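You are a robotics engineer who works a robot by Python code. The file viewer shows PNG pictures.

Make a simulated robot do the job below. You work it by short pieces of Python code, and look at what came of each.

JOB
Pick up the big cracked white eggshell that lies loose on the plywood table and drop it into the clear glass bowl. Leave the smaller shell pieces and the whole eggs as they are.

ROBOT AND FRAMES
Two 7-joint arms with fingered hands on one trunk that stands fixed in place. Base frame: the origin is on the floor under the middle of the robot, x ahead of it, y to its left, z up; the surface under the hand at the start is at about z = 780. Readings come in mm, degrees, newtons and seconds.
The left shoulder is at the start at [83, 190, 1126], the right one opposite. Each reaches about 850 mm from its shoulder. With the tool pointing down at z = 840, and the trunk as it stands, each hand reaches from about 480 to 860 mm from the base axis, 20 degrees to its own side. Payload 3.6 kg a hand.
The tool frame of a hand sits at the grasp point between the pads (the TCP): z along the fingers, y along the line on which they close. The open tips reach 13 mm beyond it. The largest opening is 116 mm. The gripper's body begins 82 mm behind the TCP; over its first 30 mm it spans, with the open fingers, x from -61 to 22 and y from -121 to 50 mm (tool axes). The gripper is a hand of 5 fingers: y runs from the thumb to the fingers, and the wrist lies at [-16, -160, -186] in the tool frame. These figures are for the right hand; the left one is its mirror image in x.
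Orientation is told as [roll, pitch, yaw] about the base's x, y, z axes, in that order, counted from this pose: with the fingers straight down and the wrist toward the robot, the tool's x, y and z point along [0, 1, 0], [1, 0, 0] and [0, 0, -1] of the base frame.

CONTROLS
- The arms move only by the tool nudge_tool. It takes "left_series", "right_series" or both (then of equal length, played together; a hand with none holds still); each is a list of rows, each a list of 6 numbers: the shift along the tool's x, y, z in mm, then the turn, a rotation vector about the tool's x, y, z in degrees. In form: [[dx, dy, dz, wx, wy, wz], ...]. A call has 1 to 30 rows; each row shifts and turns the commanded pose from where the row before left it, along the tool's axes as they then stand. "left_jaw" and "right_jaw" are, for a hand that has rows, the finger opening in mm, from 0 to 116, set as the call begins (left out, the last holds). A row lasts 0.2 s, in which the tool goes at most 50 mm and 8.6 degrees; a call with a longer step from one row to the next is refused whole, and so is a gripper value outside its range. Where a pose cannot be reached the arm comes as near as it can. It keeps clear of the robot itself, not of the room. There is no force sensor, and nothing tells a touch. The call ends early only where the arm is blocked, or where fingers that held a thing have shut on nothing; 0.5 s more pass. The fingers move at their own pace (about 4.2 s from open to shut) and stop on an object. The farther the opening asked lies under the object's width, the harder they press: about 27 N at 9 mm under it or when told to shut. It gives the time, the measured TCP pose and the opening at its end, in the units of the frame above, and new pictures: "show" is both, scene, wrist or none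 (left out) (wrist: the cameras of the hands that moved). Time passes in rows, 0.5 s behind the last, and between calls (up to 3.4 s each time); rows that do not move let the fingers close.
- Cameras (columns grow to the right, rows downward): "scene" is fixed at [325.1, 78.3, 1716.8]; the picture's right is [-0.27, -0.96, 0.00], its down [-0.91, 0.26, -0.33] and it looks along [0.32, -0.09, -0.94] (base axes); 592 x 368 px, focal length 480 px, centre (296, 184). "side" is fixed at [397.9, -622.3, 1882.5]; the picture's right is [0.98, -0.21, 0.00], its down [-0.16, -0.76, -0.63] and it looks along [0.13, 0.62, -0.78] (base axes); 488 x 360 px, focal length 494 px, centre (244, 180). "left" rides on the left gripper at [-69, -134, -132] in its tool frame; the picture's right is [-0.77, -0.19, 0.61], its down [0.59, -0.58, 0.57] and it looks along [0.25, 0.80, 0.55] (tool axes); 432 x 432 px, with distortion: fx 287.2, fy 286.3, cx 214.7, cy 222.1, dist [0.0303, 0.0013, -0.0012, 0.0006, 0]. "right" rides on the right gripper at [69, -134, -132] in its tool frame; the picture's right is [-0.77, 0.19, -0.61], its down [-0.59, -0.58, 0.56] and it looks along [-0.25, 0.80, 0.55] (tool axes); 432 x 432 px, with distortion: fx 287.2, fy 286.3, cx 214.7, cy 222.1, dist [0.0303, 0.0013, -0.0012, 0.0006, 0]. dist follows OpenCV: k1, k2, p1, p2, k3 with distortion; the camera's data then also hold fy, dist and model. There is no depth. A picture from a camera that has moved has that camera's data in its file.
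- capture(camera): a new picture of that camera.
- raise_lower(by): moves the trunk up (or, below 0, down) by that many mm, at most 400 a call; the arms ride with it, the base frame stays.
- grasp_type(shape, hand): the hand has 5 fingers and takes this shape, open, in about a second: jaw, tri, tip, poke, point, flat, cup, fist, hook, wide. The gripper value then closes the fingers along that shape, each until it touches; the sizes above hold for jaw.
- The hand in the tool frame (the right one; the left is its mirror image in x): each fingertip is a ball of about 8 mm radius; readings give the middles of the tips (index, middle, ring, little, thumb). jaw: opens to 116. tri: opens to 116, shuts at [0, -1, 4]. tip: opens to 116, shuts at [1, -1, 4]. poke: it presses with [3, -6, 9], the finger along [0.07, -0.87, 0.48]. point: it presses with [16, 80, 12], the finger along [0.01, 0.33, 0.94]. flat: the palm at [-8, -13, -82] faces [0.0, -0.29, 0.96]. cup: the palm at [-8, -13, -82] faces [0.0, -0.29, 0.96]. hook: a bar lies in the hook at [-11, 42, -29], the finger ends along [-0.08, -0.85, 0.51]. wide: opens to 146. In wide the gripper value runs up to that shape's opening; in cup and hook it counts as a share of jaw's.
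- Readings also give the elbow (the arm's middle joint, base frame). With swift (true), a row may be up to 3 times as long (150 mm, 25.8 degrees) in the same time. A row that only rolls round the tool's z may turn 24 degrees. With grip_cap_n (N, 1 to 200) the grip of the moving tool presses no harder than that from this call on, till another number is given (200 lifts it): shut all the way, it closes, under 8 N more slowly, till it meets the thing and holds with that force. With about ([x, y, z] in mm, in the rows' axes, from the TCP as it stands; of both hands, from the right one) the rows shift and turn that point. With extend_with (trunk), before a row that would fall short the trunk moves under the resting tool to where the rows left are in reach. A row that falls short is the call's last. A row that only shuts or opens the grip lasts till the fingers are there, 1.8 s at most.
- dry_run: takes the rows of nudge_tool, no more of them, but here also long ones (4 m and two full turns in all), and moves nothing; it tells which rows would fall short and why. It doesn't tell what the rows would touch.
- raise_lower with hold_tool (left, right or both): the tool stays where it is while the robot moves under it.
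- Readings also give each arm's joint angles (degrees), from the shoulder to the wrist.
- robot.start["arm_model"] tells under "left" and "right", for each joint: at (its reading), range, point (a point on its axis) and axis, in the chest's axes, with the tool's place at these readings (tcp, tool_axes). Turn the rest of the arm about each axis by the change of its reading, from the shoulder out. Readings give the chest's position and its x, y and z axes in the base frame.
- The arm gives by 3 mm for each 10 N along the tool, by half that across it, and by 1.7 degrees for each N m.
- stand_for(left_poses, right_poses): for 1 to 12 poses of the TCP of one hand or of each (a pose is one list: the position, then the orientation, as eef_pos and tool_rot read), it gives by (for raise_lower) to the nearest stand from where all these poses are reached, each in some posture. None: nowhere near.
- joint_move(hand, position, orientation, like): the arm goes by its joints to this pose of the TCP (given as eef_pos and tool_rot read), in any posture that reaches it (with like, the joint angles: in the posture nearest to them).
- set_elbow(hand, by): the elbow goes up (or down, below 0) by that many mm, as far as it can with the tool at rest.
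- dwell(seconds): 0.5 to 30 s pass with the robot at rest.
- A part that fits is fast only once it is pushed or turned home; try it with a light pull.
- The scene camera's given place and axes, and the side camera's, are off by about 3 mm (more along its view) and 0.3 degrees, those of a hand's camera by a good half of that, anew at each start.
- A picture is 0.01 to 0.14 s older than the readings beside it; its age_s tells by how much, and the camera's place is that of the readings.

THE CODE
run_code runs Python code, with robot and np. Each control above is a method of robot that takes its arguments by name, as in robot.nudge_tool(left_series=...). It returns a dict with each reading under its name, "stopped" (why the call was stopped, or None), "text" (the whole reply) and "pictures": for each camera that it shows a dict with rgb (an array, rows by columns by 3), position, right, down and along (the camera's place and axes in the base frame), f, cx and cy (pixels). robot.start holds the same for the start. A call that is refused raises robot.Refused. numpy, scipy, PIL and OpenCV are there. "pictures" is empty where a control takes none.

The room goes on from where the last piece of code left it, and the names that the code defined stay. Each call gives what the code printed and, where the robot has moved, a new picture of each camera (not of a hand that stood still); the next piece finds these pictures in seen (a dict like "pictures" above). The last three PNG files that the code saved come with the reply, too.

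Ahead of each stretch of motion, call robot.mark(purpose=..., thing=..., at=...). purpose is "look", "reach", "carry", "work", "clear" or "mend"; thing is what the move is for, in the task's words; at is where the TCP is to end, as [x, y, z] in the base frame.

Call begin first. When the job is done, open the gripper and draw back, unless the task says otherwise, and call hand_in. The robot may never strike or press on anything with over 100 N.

Request:
begin()

```text
The code runs in /workdir/runs/start0.
time_s: 0.0
left_eef_pos: [558.0, 217.1, 1094.1]
left_tool_rot: [0.0, 0.0, 0.0]
left_gripper_width: 116.0
left_shape: jaw
left_fingertips: [[-9.2, 66.2, 4.9], [9.5, 65.8, 5.1], [27.9, 65.7, 0.1], [44.3, 66.3, -19.9], [0.5, -67.7, 4.4]]
left_joint angles: [61.2, 48.8, -0.2, 119.5, 46.3, -115.0, 36.1]
left_elbow: [319.1, 376.9, 1040.7]
right_eef_pos: [564.1, -199.3, 1120.8]
right_tool_rot: [0.0, 0.0, 0.0]
right_gripper_width: 116.1
right_shape: jaw
right_fingertips: [[7.6, 66.1, 5.0], [-10.2, 65.6, 5.0], [-28.1, 66.3, -0.5], [-43.5, 65.8, -19.0], [-0.3, -67.3, 3.8]]
right_joint angles: [68.3, 52.0, -6.8, 116.2, 50.3, -113.6, 41.0]
right_elbow: [326.9, -379.1, 1080.0]
trunk travel left (down, up): [-314.0, 449.0]
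chest position: [44.7, 0.6, 1122.0]
chest axes: [[0.9891, -0.0002, -0.1472], [0.0002, 1.0, 0.0], [0.1472, 0.0, 0.9891]]
at 0 s; pictures: scene, right, left, side
```

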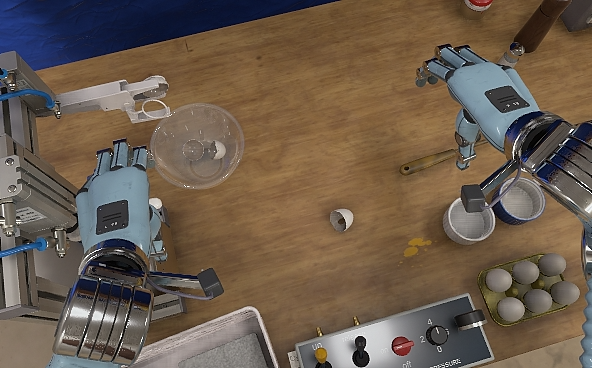

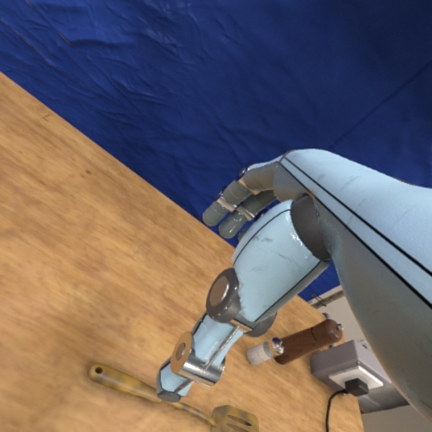

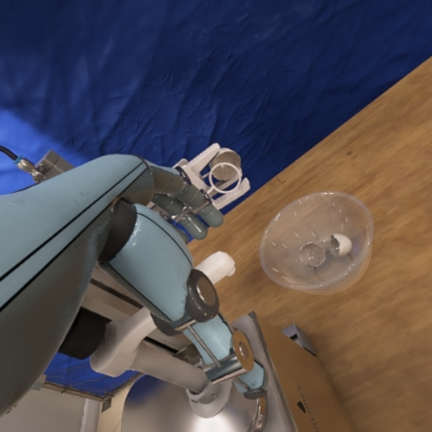

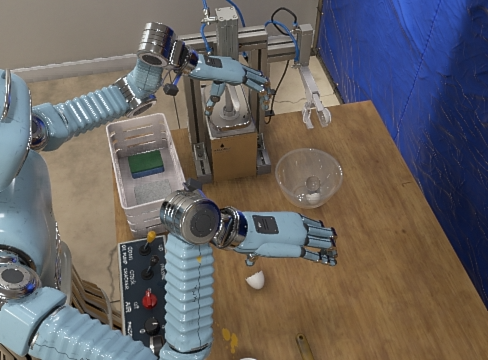

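```python
from PIL import Image
import cv2
S=robot.start
print(S.keys())
P=S['pictures']
for k,v in P.items():
    print(k,{a:(b if a!='rgb' else b.shape) for a,b in v.items()})
print(S['arm_model'])
def crop(img,box,scale,name):
    im=Image.fromarray(img).crop(box); im=im.resize((im.width*scale,im.height*scale),Image.BICUBIC); im.save(name)
crop(P['scene']['rgb'],(312,190,372,250),14,'a.png')
crop(P['side']['rgb'],(225,250,285,310),14,'b.png')
crop(P['scene']['rgb'],(0,0,592,368),3,'c.png')
```

```text
dict_keys(['stopped', 'text', 'time_s', 'left_eef_pos', 'left_tool_rot', 'left_gripper_width', 'left_shape', 'left_fingertips', 'left_joint angles', 'left_elbow', 'right_eef_pos', 'right_tool_rot', 'right_gripper_width', 'right_shape', 'right_fingertips', 'right_joint angles', 'right_elbow', 'trunk travel left (down, up)', 'chest position', 'chest axes', 'pictures', 'arm_model'])
scene {'position': array([ 325.1,   78.3, 1716.8]), 'right': array([-0.2735, -0.9619,  0.    ]), 'down': array([-0.9068,  0.2578, -0.3336]), 'along': array([ 0.3208, -0.0912, -0.9427]), 'f': 480.0, 'cx': 296.0, 'cy': 184.0, 'age_s': 0.042, 'rgb': (368, 592, 3)}
right {'position': array([ 431.9, -130.3, 1251.4]), 'right': array([ 0.1881, -0.7689,  0.6112]), 'down': array([-0.5766, -0.5902, -0.5651]), 'along': array([ 0.7951, -0.2461, -0.5543]), 'f': 287.2, 'cx': 214.7, 'cy': 222.1, 'fy': 286.3, 'dist': array([ 0.0303,  0.0013, -0.0012,  0.0006,  0.    ]), 'model': 'radial', 'age_s': 0.038, 'rgb': (432, 432, 3)}
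left {'position': array([ 424.8,  149.6, 1227.7]), 'right': array([-0.1876, -0.768 , -0.6124]), 'down': array([-0.5759,  0.591 , -0.5649]), 'along': array([ 0.7957,  0.2467, -0.5531]), 'f': 287.2, 'cx': 214.7, 'cy': 222.1, 'fy': 286.3, 'dist': array([ 0.0303,  0.0013, -0.0012,  0.0006,  0.    ]), 'model': 'radial', 'age_s': 0.021, 'rgb': (432, 432, 3)}
side {'position': array([ 397.9, -622.3, 1882.5]), 'right': array([ 0.9774, -0.2116,  0.    ]), 'down': array([-0.1643, -0.7591, -0.63  ]), 'along': array([ 0.1333,  0.6157, -0.7766]), 'f': 494.5, 'cx': 244.0, 'cy': 180.0, 'age_s': 0.044, 'rgb': (360, 488, 3)}
{'left': {'at': [61.25, 48.83, -0.21, 119.46, 46.34, -114.96, 36.08], 'range': [[-66.0, 170.0], [-23.0, 147.0], [-147.0, 147.0], [2.0, 144.0], [-164.0, 164.0], [-115.0, 115.0], [-172.0, 172.0]], 'point': [[19.5, 124.6, 0.1], [37.2, 189.5, 10.1], [107.0, 247.8, -12.0], [284.1, 376.0, -39.2], [314.9, 338.8, 44.6], [325.2, 234.3, 209.9], [371.1, 234.3, 179.5]], 'axis': [[0.0001, -0.9553, -0.2955], [0.4807, -0.2591, 0.8377], [-0.7465, -0.6222, 0.2359], [0.4583, -0.7378, -0.4956], [-0.0529, 0.534, -0.8438], [-0.3255, -0.8081, -0.491], [-0.8336, 0.0001, 0.5524]], 'slides': [False, False, False, False, False, False, False], 'tcp': [511.0, 218.0, 49.1], 'tool_axes': [[0.0002, 1.0, 0.0], [0.9891, -0.0002, 0.1473], [0.1473, 0.0, -0.9891]]}, 'right': {'at': [68.32, 52.01, -6.8, 116.22, 50.25, -113.59, 41.01], 'range': [[-66.0, 170.0], [-23.0, 147.0], [-147.0, 147.0], [2.0, 144.0], [-164.0, 164.0], [-115.0, 115.0], [-172.0, 172.0]], 'point': [[19.5, -124.6, 0.1], [38.2, -188.9, 12.2], [109.6, -248.3, 0.9], [288.8, -376.6, -1.3], [318.7, -333.1, 79.7], [328.1, -215.2, 235.8], [374.0, -215.2, 205.4]], 'axis': [[-0.0001, -0.9553, 0.2955], [-0.3691, -0.2746, -0.8879], [0.7629, -0.6351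, -0.1207], [-0.4834, -0.6843, 0.5459], [0.0482, 0.6019, 0.7971], [0.363, -0.754, 0.5474], [0.8335, 0.0002, -0.5525]], 'slides': [False, False, False, False, False, False, False], 'tcp': [513.9, -199.0, 75.1], 'tool_axes': [[-0.0006, 1.0, -0.0006], [0.9891, 0.0007, 0.1471], [0.1471, -0.0005, -0.9891]]}}
at 0 s; pictures: a.png, b.png, c.png
```

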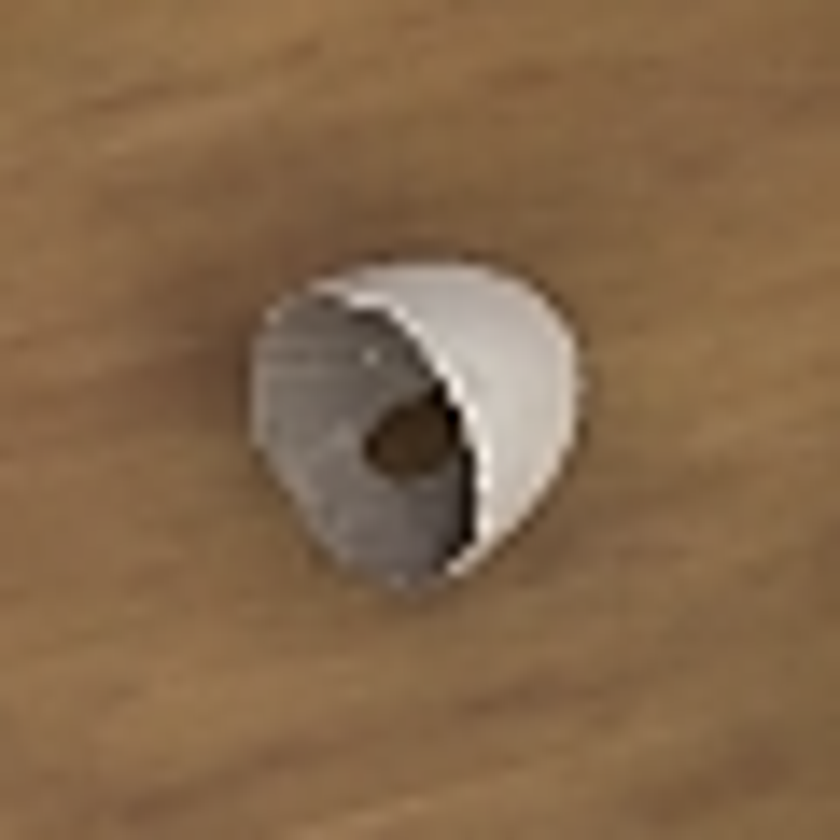

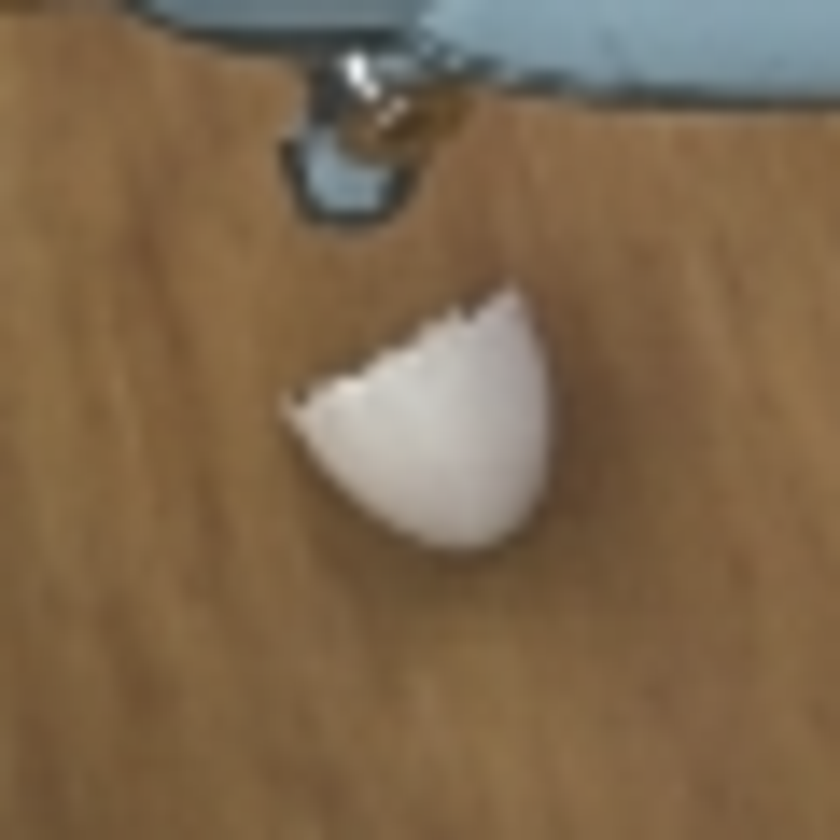

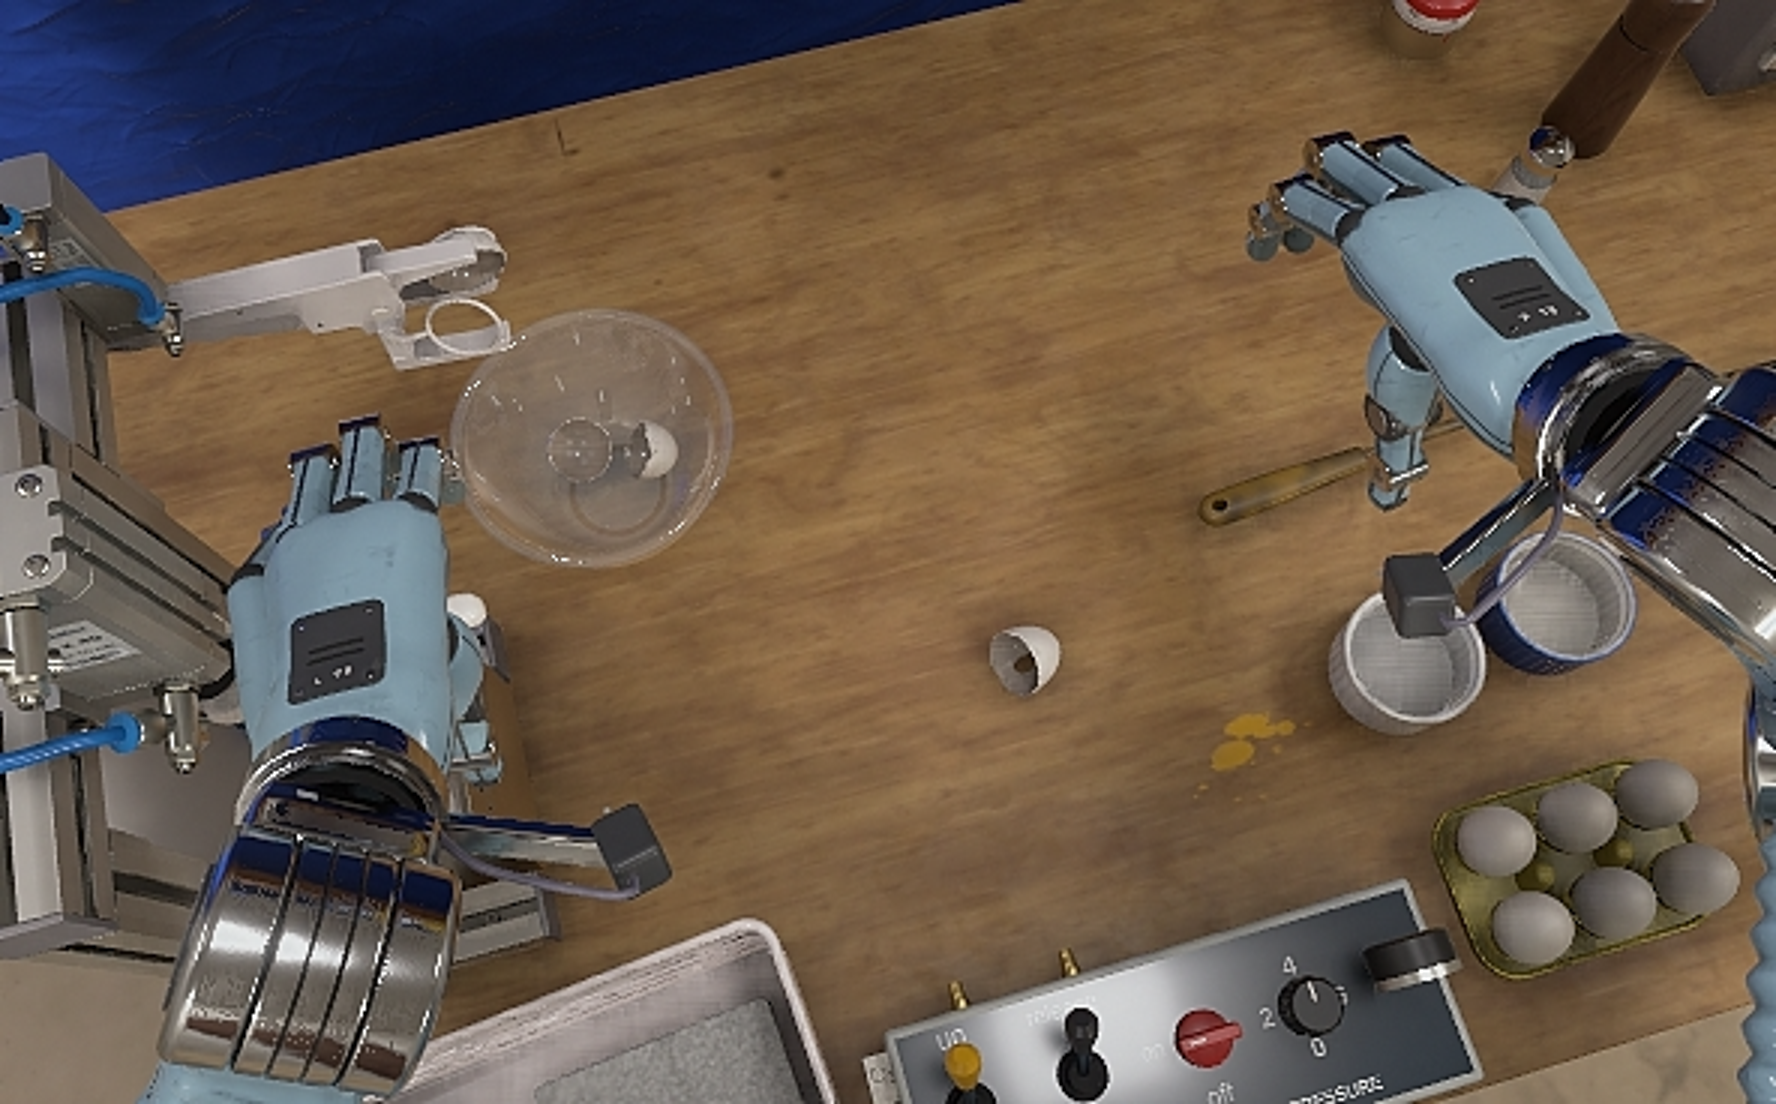

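```python
def ray(c,u,v):
    if 'dist' in c:
        K=np.array([[c['f'],0,c['cx']],[0,c['fy'],c['cy']],[0,0,1]])
        x,y=cv2.undistortPoints(np.array([[[u,v]]],float),K,np.array(c['dist']))[0,0]
    else:
        x=(u-c['cx'])/c['f']; y=(v-c['cy'])/c['f']
    d=c['right']*x+c['down']*y+c['along']; return np.array(c['position']),d/np.linalg.norm(d)
def onz(c,u,v,z):
    o,d=ray(c,u,v); return o+d*(z-o[2])/d[2]
def tri(*rs):
    A=np.zeros((3,3));b=np.zeros(3)
    for o,d in rs:
        M=np.eye(3)-np.outer(d,d);A+=M;b+=M@o
    p=np.linalg.solve(A,b); return p,[round(np.linalg.norm(np.cross(p-o,d)),1) for o,d in rs]
def proj(c,p):
    p=np.atleast_2d(p)-c['position']
    q=np.stack([p@c['right'],p@c['down'],p@c['along']],1)
    if 'dist' in c:
        K=np.array([[c['f'],0,c['cx']],[0,c['fy'],c['cy']],[0,0,1]])
        return cv2.projectPoints(q,np.zeros(3),np.zeros(3),K,np.array(c['dist']))[0][:,0]
    return q[:,:2]/q[:,2:]*c['f']+[c['cx'],c['cy']]
sc,sd,lf=P['scene'],P['side'],P['left']
print(tri(ray(sc,312+415/14,190+420/14),ray(sd,225+435/14,250+420/14)))
crop(sd['rgb'],(255,80,375,220),7,'a.png')
crop(sc['rgb'],(120,70,260,200),7,'b.png')
crop(lf['rgb'],(170,130,390,320),5,'c.png')
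```

```text
(array([543.07696658, -76.02743033, 800.44296823]), [np.float64(3.2), np.float64(3.2)])
at 0 s; pictures: a.png, b.png, c.png
```

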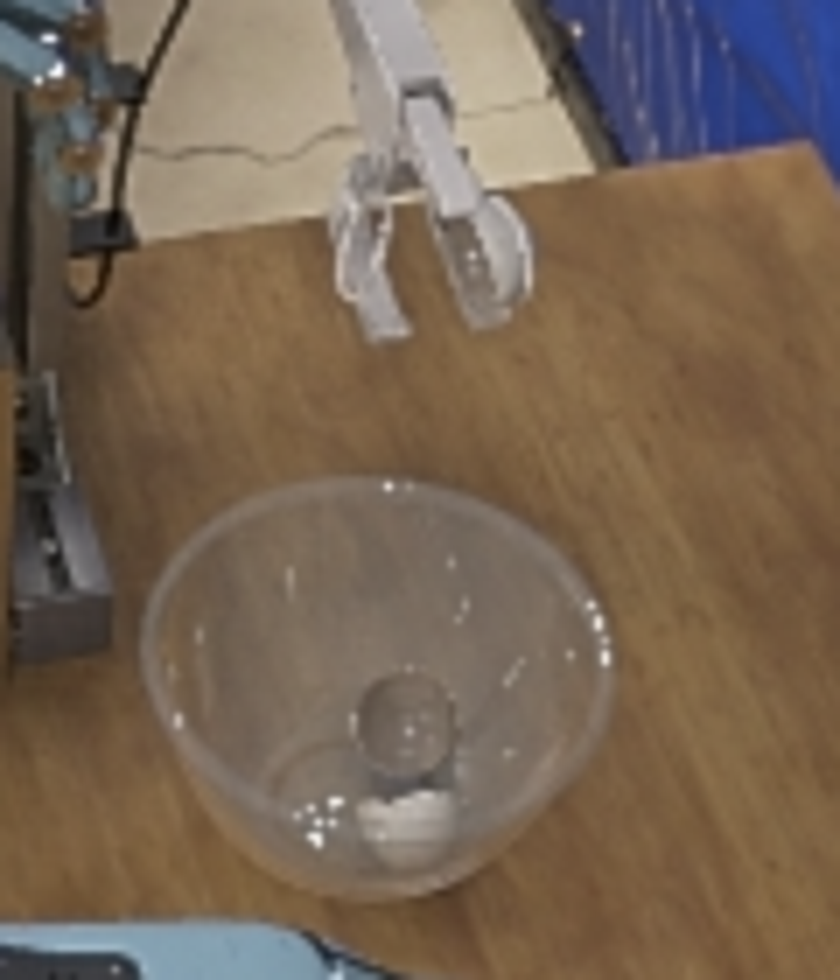

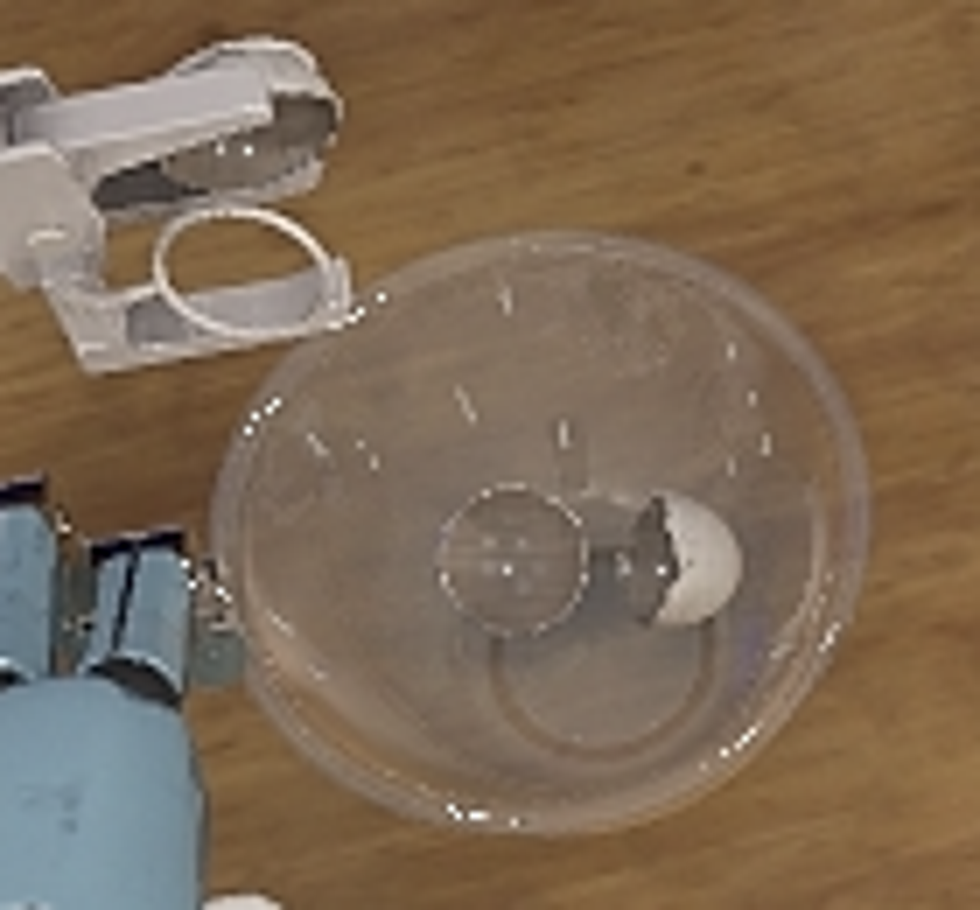

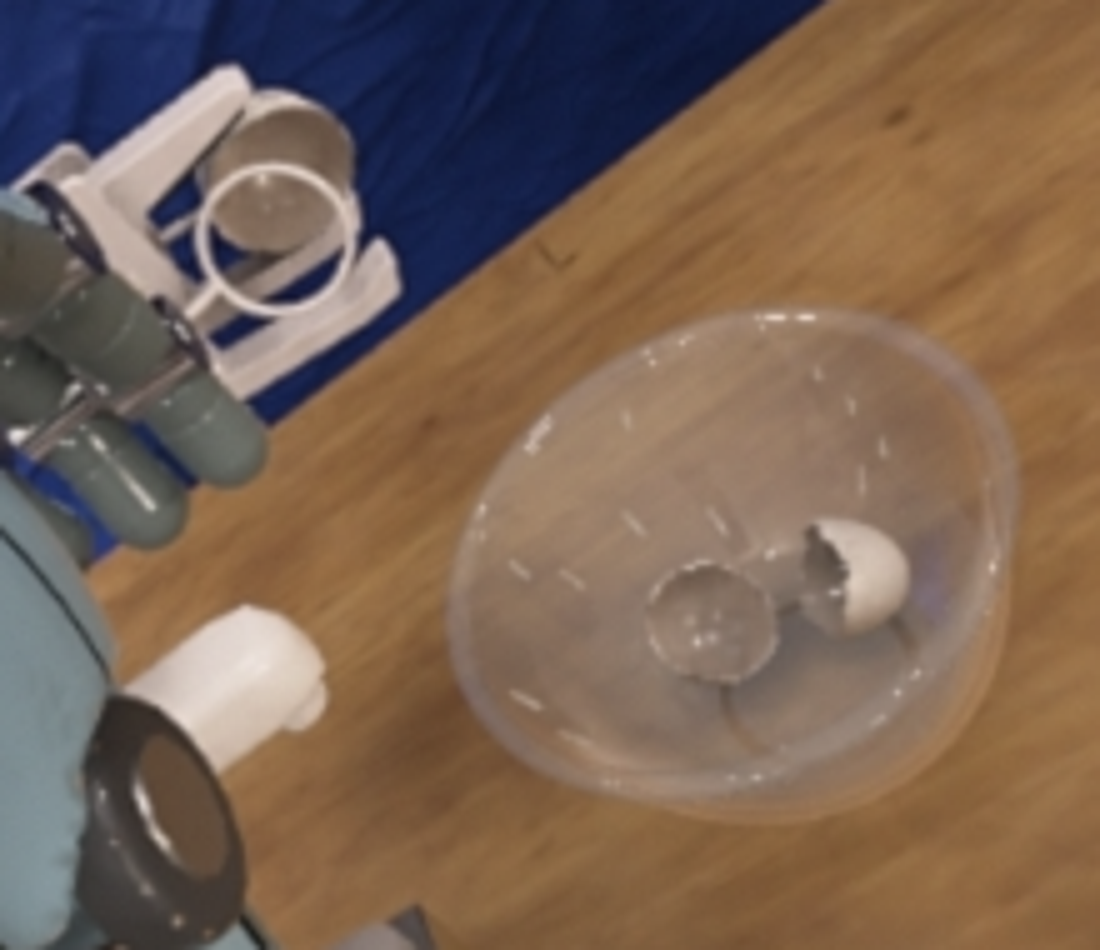

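```python
from scipy.optimize import least_squares
def px(box,s,pts): return [(box[0]+x/s-0.5,box[1]+y/s-0.5) for x,y in pts]
r_sd=px((255,80),7,[(142,650),(180,555),(270,495),(380,477),(500,510),(590,590),(617,670),(580,765),(480,832),(270,812),(185,745)])
r_sc=px((120,70),7,[(212,540),(255,400),(400,275),(550,230),(700,262),(820,365),(872,510),(835,660),(720,780),(540,835),(380,795),(270,700)])
r_lf=px((170,130),5,[(447,620),(480,495),(560,395),(680,325),(800,305),(930,340),(1005,430),(1015,520),(600,795),(490,730)])
def res(p):
    out=[]
    for c,pts in((sd,r_sd),(sc,r_sc),(lf,r_lf)):
        for u,v in pts:
            q=onz(c,u,v,p[2]); out.append(np.hypot(*(q[:2]-p[:2]))-p[3])
    return out
r=least_squares(res,[720,150,870,90]);print(r.x,np.round(r.fun,1)); bowl=r.x
def T(a=None,b=None,c=None):
    rs=[]
    if a: rs.append(ray(sd,*px((255,80),7,[a])[0]))
    if b: rs.append(ray(sc,*px((120,70),7,[b])[0]))
    if c: rs.append(ray(lf,*px((170,130),5,[c])[0]))
    return tri(*rs)
print('piece1 rim',T((405,725),(514,558),(712,622)))
print('piece2',T((405,825),(685,562),(852,577)))
print('ring',T((355,250),(245,270),(275,238)))
print('cracker tip',T((388,335),(345,290),(388,265)))
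print('cracker shell',T((490,255),(255,120),(280,170)))
print('knot',T(None,(695,165),None) if 0 else '')
print('L mark',tri(ray(sc,563/3-.5,152/3-.5),ray(lf,*px((170,130),5,[(560,267)])[0])))
print('knot',tri(ray(sc,777/3-.5,173/3-.5),ray(lf,*px((170,130),5,[(895,118)])[0])))
crop(sd['rgb'],(0,0,488,360),3,'a.png')
crop(sd['rgb'],(100,200,260,360),6,'b.png')
crop(sc['rgb'],(280,270,510,368),6,'c.png')
```

```text
[739.91612403 158.78956976 881.31224189  88.85245957] [-1.1 -1.8 -0.3  2.7  2.9  2.   1.7 -0.5  0.2 -2.3 -3.4 -1.9 -1.9 -3.
 -0.1 -0.1  0.3  3.1  4.4  4.2  2.2 -1.9 -3.9  1.1  0.1  0.7 -0.2 -2.1
 -2.8 -1.8 -0.4  2.6  1.5]
piece1 rim (array([764.21982284, 175.3437888 , 811.24342914]), [np.float64(0.8), np.float64(1.7), np.float64(1.4)])
piece2 (array([749.94894529, 128.56554601, 809.41952356]), [np.float64(1.2), np.float64(2.8), np.float64(2.3)])
ring (array([ 724.36578311,  191.41497147, 1062.77879286]), [np.float64(0.7), np.float64(2.0), np.float64(1.7)])
cracker tip (array([ 733.40546421,  176.40374146, 1032.26325342]), [np.float64(1.8), np.float64(2.6), np.float64(1.8)])
cracker shell (array([ 769.68291602,  185.11810858, 1053.60835546]), [np.float64(2.7), np.float64(3.0), np.float64(1.8)])
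knot 
L mark (array([1026.07339548,  139.9229535 ,  780.13476574]), [np.float64(1.0), np.float64(1.0)])
knot (array([965.35599097, -11.81736496, 778.57501469]), [np.float64(2.7), np.float64(2.7)])
at 0 s; pictures: a.png, b.png, c.png
```

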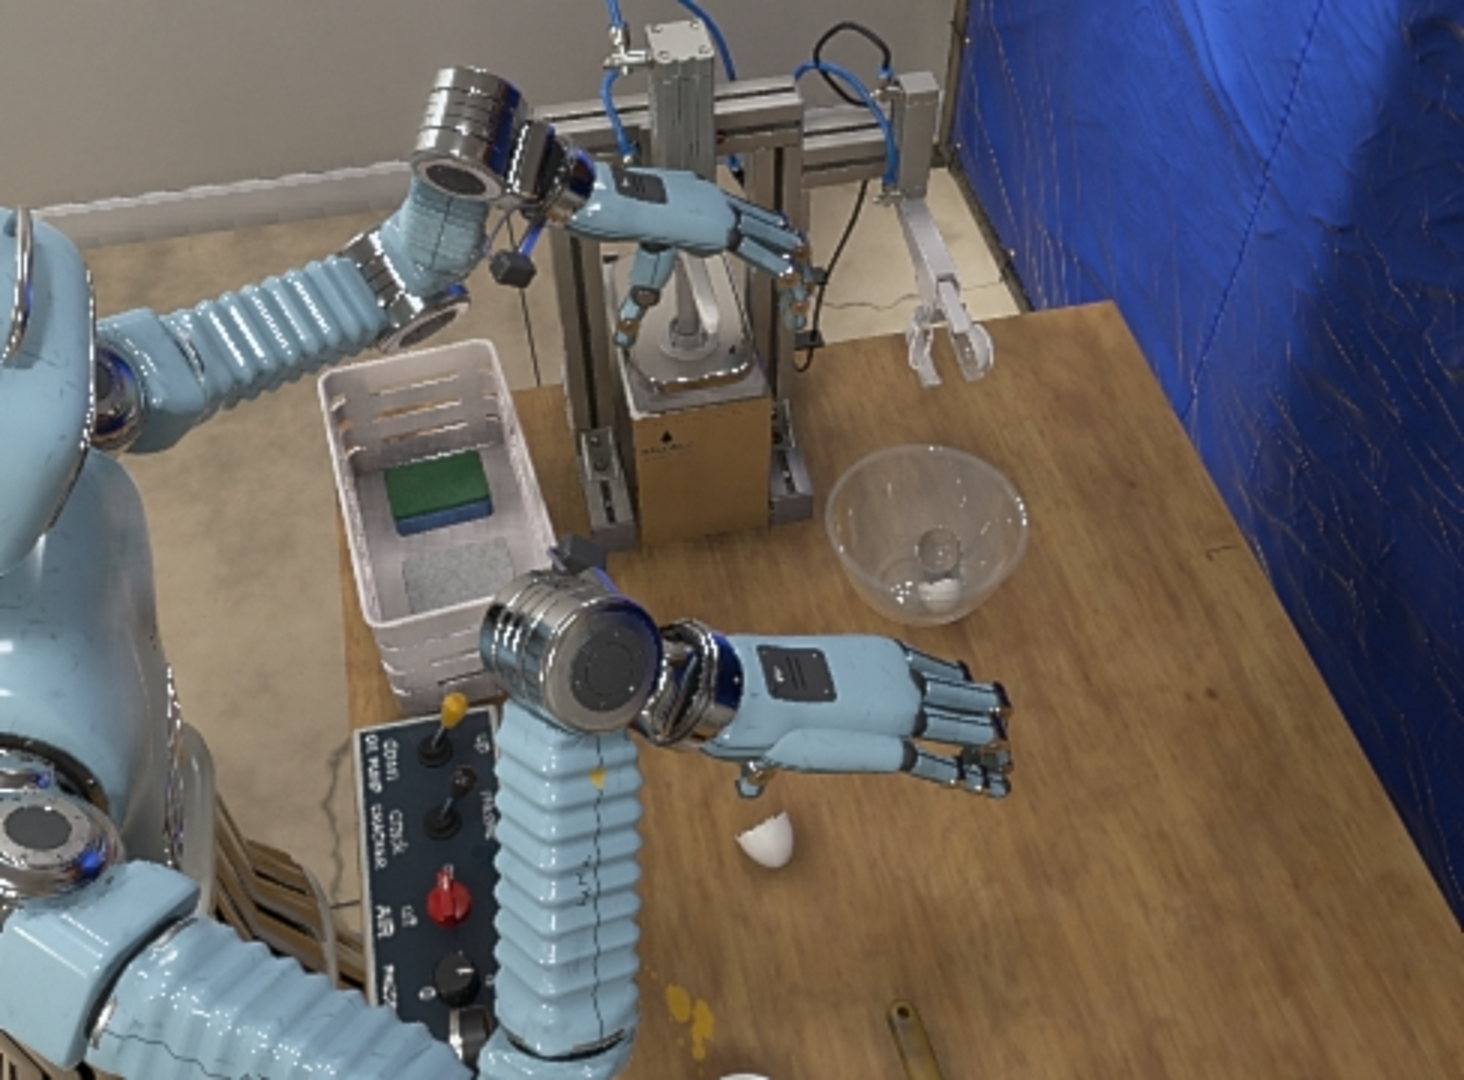

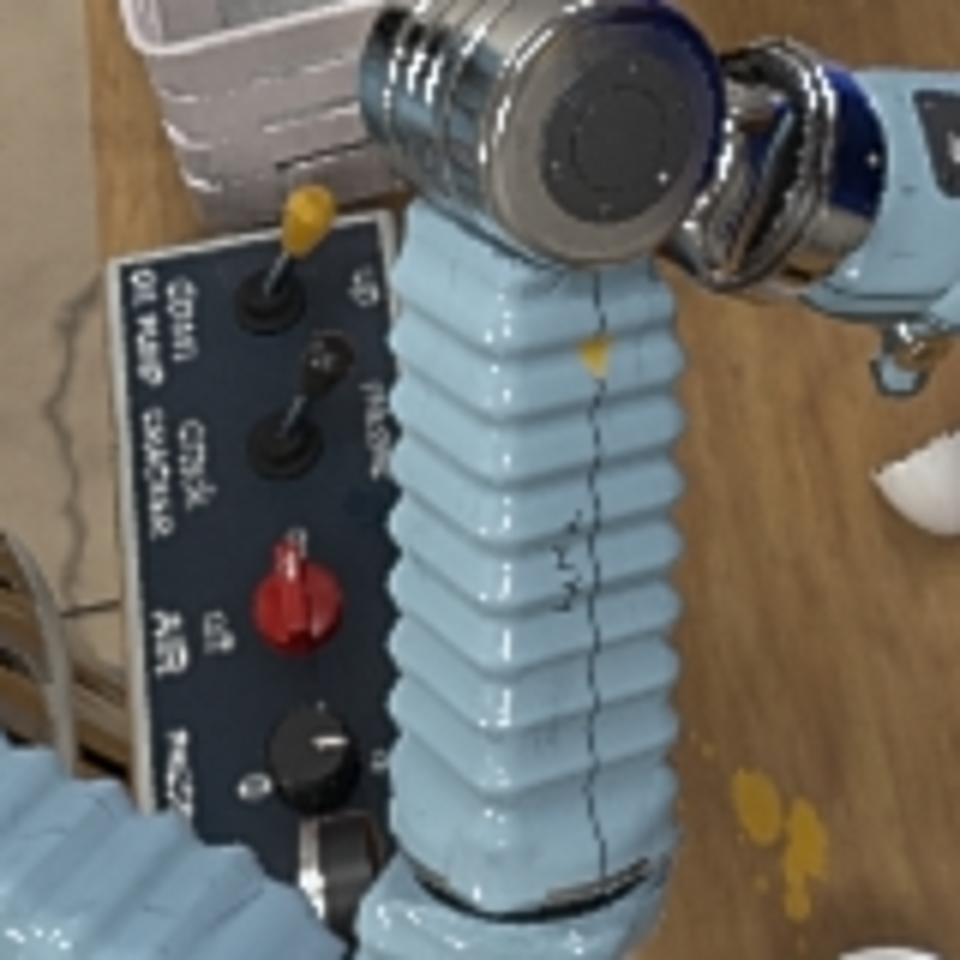

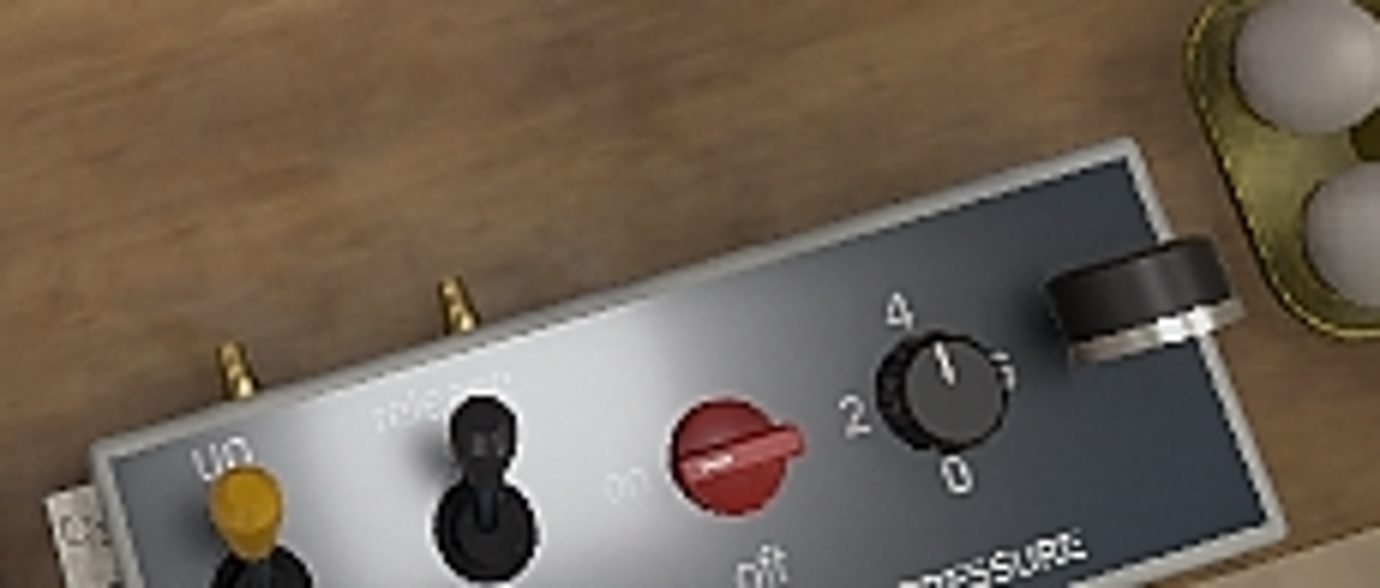

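```python
def T2(a,b): return tri(ray(sd,*px((100,200),6,[a])[0]),ray(sc,*px((280,270),6,[b])[0]))
print('yellow',T2((312,205),(245,497)));print('black',T2((328,355),(484,428)));print('knob',T2((320,755),(955,395)));print('gauge',T2((345,850),(1140,285)))
print('panel corner',T2((392,210),(92,445)))
print('nozzle',tri(ray(sc,467/3-.5,605/3-.5),ray(lf,*px((170,130),5,[(290,640)])[0])))
print('yolk',T2((758,805),((1232/3-280)*6,(755/3-270)*6)))
print('spatula hole',tri(ray(sc,1219/3-.5,507/3-.5),ray(sd,902/3-.5,1013/3-.5),ray(P['right'],98,370)))
print('ramekin',onz(sc,1412/3,657/3,830),onz(sc,1567/3,592/3,830))
for u,v in [(640,540),(770,525),(812,520),(770,400)]: print(onz(sd,u/3,v/3,780))
# several captures for averaging
A=[robot.capture(camera='scene')['pictures']['scene']['rgb'].astype(float) for _ in range(4)]
B=[robot.capture(camera='side')['pictures']['side']['rgb'].astype(float) for _ in range(4)]
A=np.mean(A,0);B=np.mean(B,0)
def cropg(img,box,s,name,g=0.7):
    x=(255*(img/255.)**g).astype(np.uint8)
    im=Image.fromarray(x).crop(box); im.resize((im.width*s,im.height*s),Image.LANCZOS).save(name)
cropg(A,(322,200,362,240),22,'a.png');cropg(B,(235,260,275,300),22,'b.png')
```

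```text
yellow (array([318.28233346,  40.48663992, 904.74082617]), [np.float64(1.7), np.float64(1.7)])
black (array([317.5071949, -26.4549034, 902.7667187]), [np.float64(1.7), np.float64(1.7)])
knob (array([ 291.88186209, -163.33247804,  859.30767424]), [np.float64(4.7), np.float64(4.7)])
gauge (array([ 303.38854609, -213.86405462,  893.27999868]), [np.float64(1.6), np.float64(1.6)])
panel corner (array([344.28796357,  75.97523645, 838.139364  ]), [np.float64(2.7), np.float64(2.7)])
nozzle (array([ 562.77659616,  205.98730544, 1102.17523448]), [np.float64(1.3), np.float64(1.3)])
yolk (array([ 447.85486814, -187.33668723,  790.42956132]), [np.float64(2.1), np.float64(2.1)])
spatula hole (array([ 609.36328187, -233.24858442,  798.49688285]), [np.float64(3.5), np.float64(1.7), np.float64(3.6)])
ramekin [ 467.38375344 -309.08201305  830.        ] [ 480.34039401 -422.50006994  830.        ]
[501.08872815 270.40768077 780.        ]
[626.91890254 262.23546726 780.        ]
[668.06518795 259.75425005 780.        ]
[665.15404099 426.04119496 780.        ]
at 0 s; pictures: a.png, b.png
```

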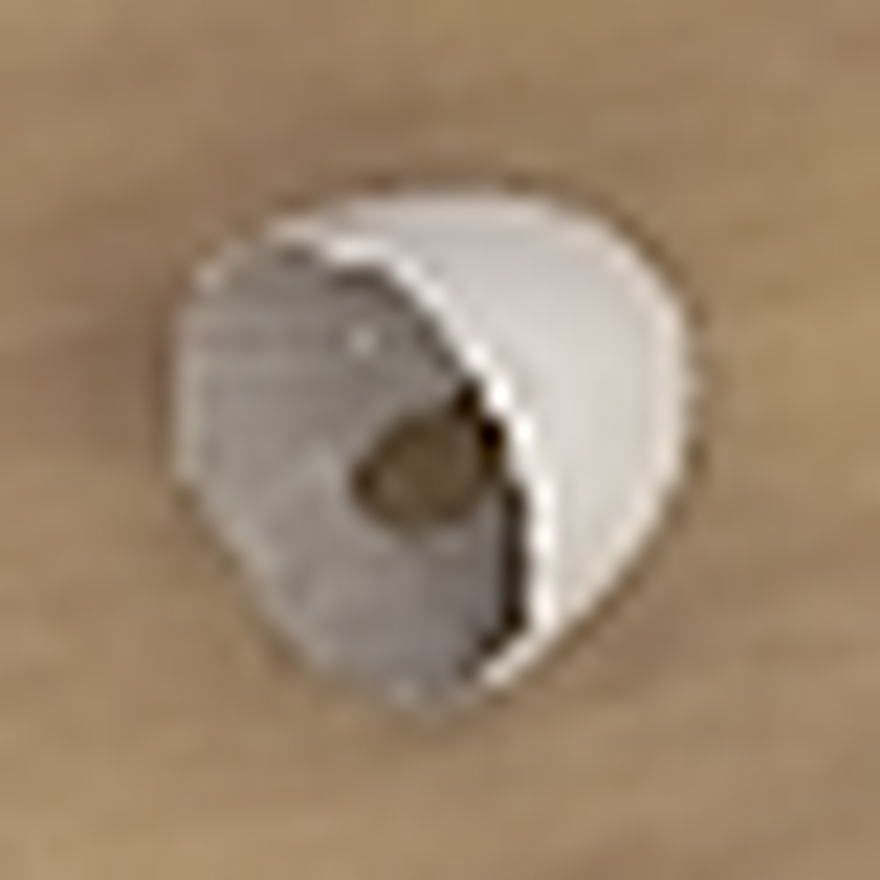

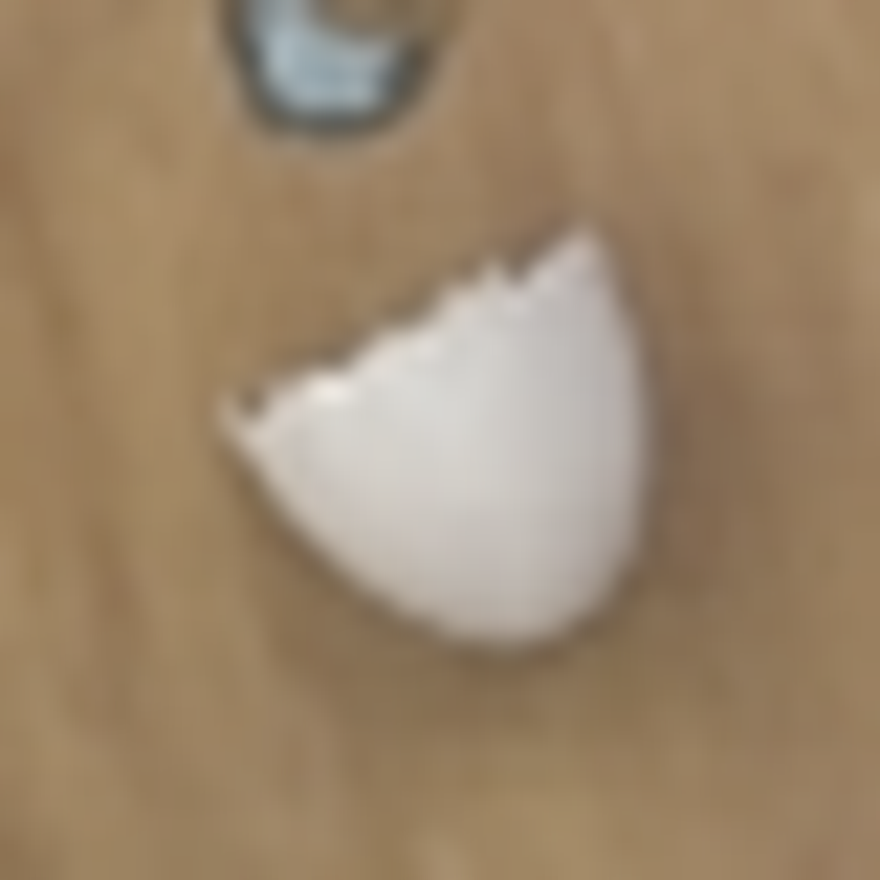

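```python
from scipy.spatial.transform import Rotation as Rot
from scipy.spatial import ConvexHull
R0=np.array([[0,1,0],[1,0,0],[0,0,-1.]]).T
def Rof(rpy): return Rot.from_euler('xyz',rpy,degrees=True).as_matrix()@R0
def rpyof(R): return Rot.from_matrix(R@R0.T).as_euler('xyz',degrees=True)
sil_sc=px((322,200),22,[(330,207),(400,188),(470,185),(560,200),(630,245),(680,310),(695,385),(685,470),(640,545),(580,620),(510,685)])
rim_sc=px((322,200),22,[(430,715),(350,690),(285,635),(230,555),(180,480),(170,400),(178,315),(215,258),(280,235),(380,262),(440,325),(490,395),(520,470),(532,560),(520,640)])
sil_sd=px((235,260),22,[(240,460),(285,520),(350,580),(420,625),(500,648),(570,630),(625,570),(648,480),(648,400),(630,310),(605,250)])
rim_sd=px((235,260),22,[(222,410),(300,380),(380,335),(450,297),(530,262),(590,228)])
def model(p):
    c=p[:3];az,el=np.radians(p[3:5]);R,L,cut,k=p[5:9]
    n=np.array([np.cos(el)*np.cos(az),np.cos(el)*np.sin(az),np.sin(el)])
    a=np.cross(n,[0,0,1]);a/=np.linalg.norm(a);b=np.cross(a,n)
    ph=np.linspace(0,2*np.pi,72,endpoint=False)
    th=np.linspace(np.arcsin(np.clip(cut/L,-.9,.9)),np.pi/2,25)
    pts=np.array([c-n*L*np.sin(t)+R*np.cos(t)*(1-k*np.sin(t))*(np.outer(np.cos(ph),a)+np.outer(np.sin(ph),b)) for t in th])
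    return pts,n,a,b
def dpoly(q,poly):
    a=poly;b=np.roll(poly,-1,0);d=b-a
    t=np.clip(((q-a)*d).sum(1)/((d*d).sum(1)+1e-12),0,1)
    return np.min(np.linalg.norm(a+t[:,None]*d-q,axis=1))
def sres(pts,c,sil,rim,off):
    uv=proj(c,pts.reshape(-1,3))+off;h=ConvexHull(uv)
    return [np.max(h.equations@np.r_[q,1]) for q in sil]+[dpoly(np.array(q),uv[:72])*.6 for q in rim]
def res(p):
    pts,n,a,b=model(p)
    return np.r_[np.array(sres(pts,sc,sil_sc,rim_sc,p[9:11])+sres(pts,sd,sil_sd,rim_sd,p[11:13]))/.3,p[9:13]/2.5,(pts[...,2].min()-780)/2,p[7]/5,(p[8]-.1)/.1]
r=least_squares(res,[540,-68,805,120,35,23,35,0,.1,0,0,0,0]);ps=r.x
print(np.round(ps,2),np.round(r.fun,1))
pts,n,a,b=model(ps);print(n,a,b,pts.reshape(-1,3).min(0),pts.reshape(-1,3).max(0),pts[0].mean(0),pts[-1].mean(0))
def overlay(c,ptsl,box,s,name,img=None):
    im=Image.fromarray(c['rgb'] if img is None else img).crop(box);im=np.array(im.resize((im.width*s,im.height*s),Image.BICUBIC))
    for q,col in ptsl:
        for u,v in proj(c,np.array(q).reshape(-1,3)):
            cv2.circle(im,(int((u+.5-box[0])*s),int((v+.5-box[1])*s)),2,col,-1)
    Image.fromarray(im).save(name)
def tips(S,h='right'): return np.array(S[h+'_eef_pos'])+np.array(S[h+'_fingertips'])@Rof(S[h+'_tool_rot']).T
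overlay(sc,[(tips(S),(255,0,0)),(pts[0],(0,255,0))],(310,30,540,250),5,'a.png')
overlay(sd,[(tips(S),(255,0,0)),(pts[0],(0,255,0))],(200,190,360,310),7,'b.png')
```

```text
[ 5.4059e+02 -6.6410e+01  8.0548e+02  1.0800e+02  2.4790e+01  2.3060e+01
  3.5940e+01 -1.8500e+00  5.0000e-02  1.1400e+00  2.2000e-01  3.4000e-01
 -1.4600e+00] [-0.7  0.2  0.3  0.7 -0.1 -0.1 -0.2  0.4 -0.6 -0.4  0.7  0.4  0.2  0.2
  0.6  0.7  0.   0.3  0.5  0.4  0.5  0.   0.2  0.1  0.5  0.5  0.5  0.3
 -0.3 -0.3  0.  -0.1  0.  -0.1  0.2  0.3 -0.1  0.6  0.1  0.1  0.   0.3
  0.2  0.5  0.1  0.1 -0.6  0.1 -0.4 -0.5]
[-0.28049652  0.86346169  0.41923217] [ 0.95107568  0.30895802 -0.        ] [ 0.12952514 -0.39872152  0.90787906] [517.92913016 -99.36102065 780.17050137] [564.48892683 -53.17187659 827.21198878] [540.06829028 -64.80637506 806.25557957] [550.66944129 -97.44024807 790.41102076]
at 0 s; pictures: a.png, b.png
```

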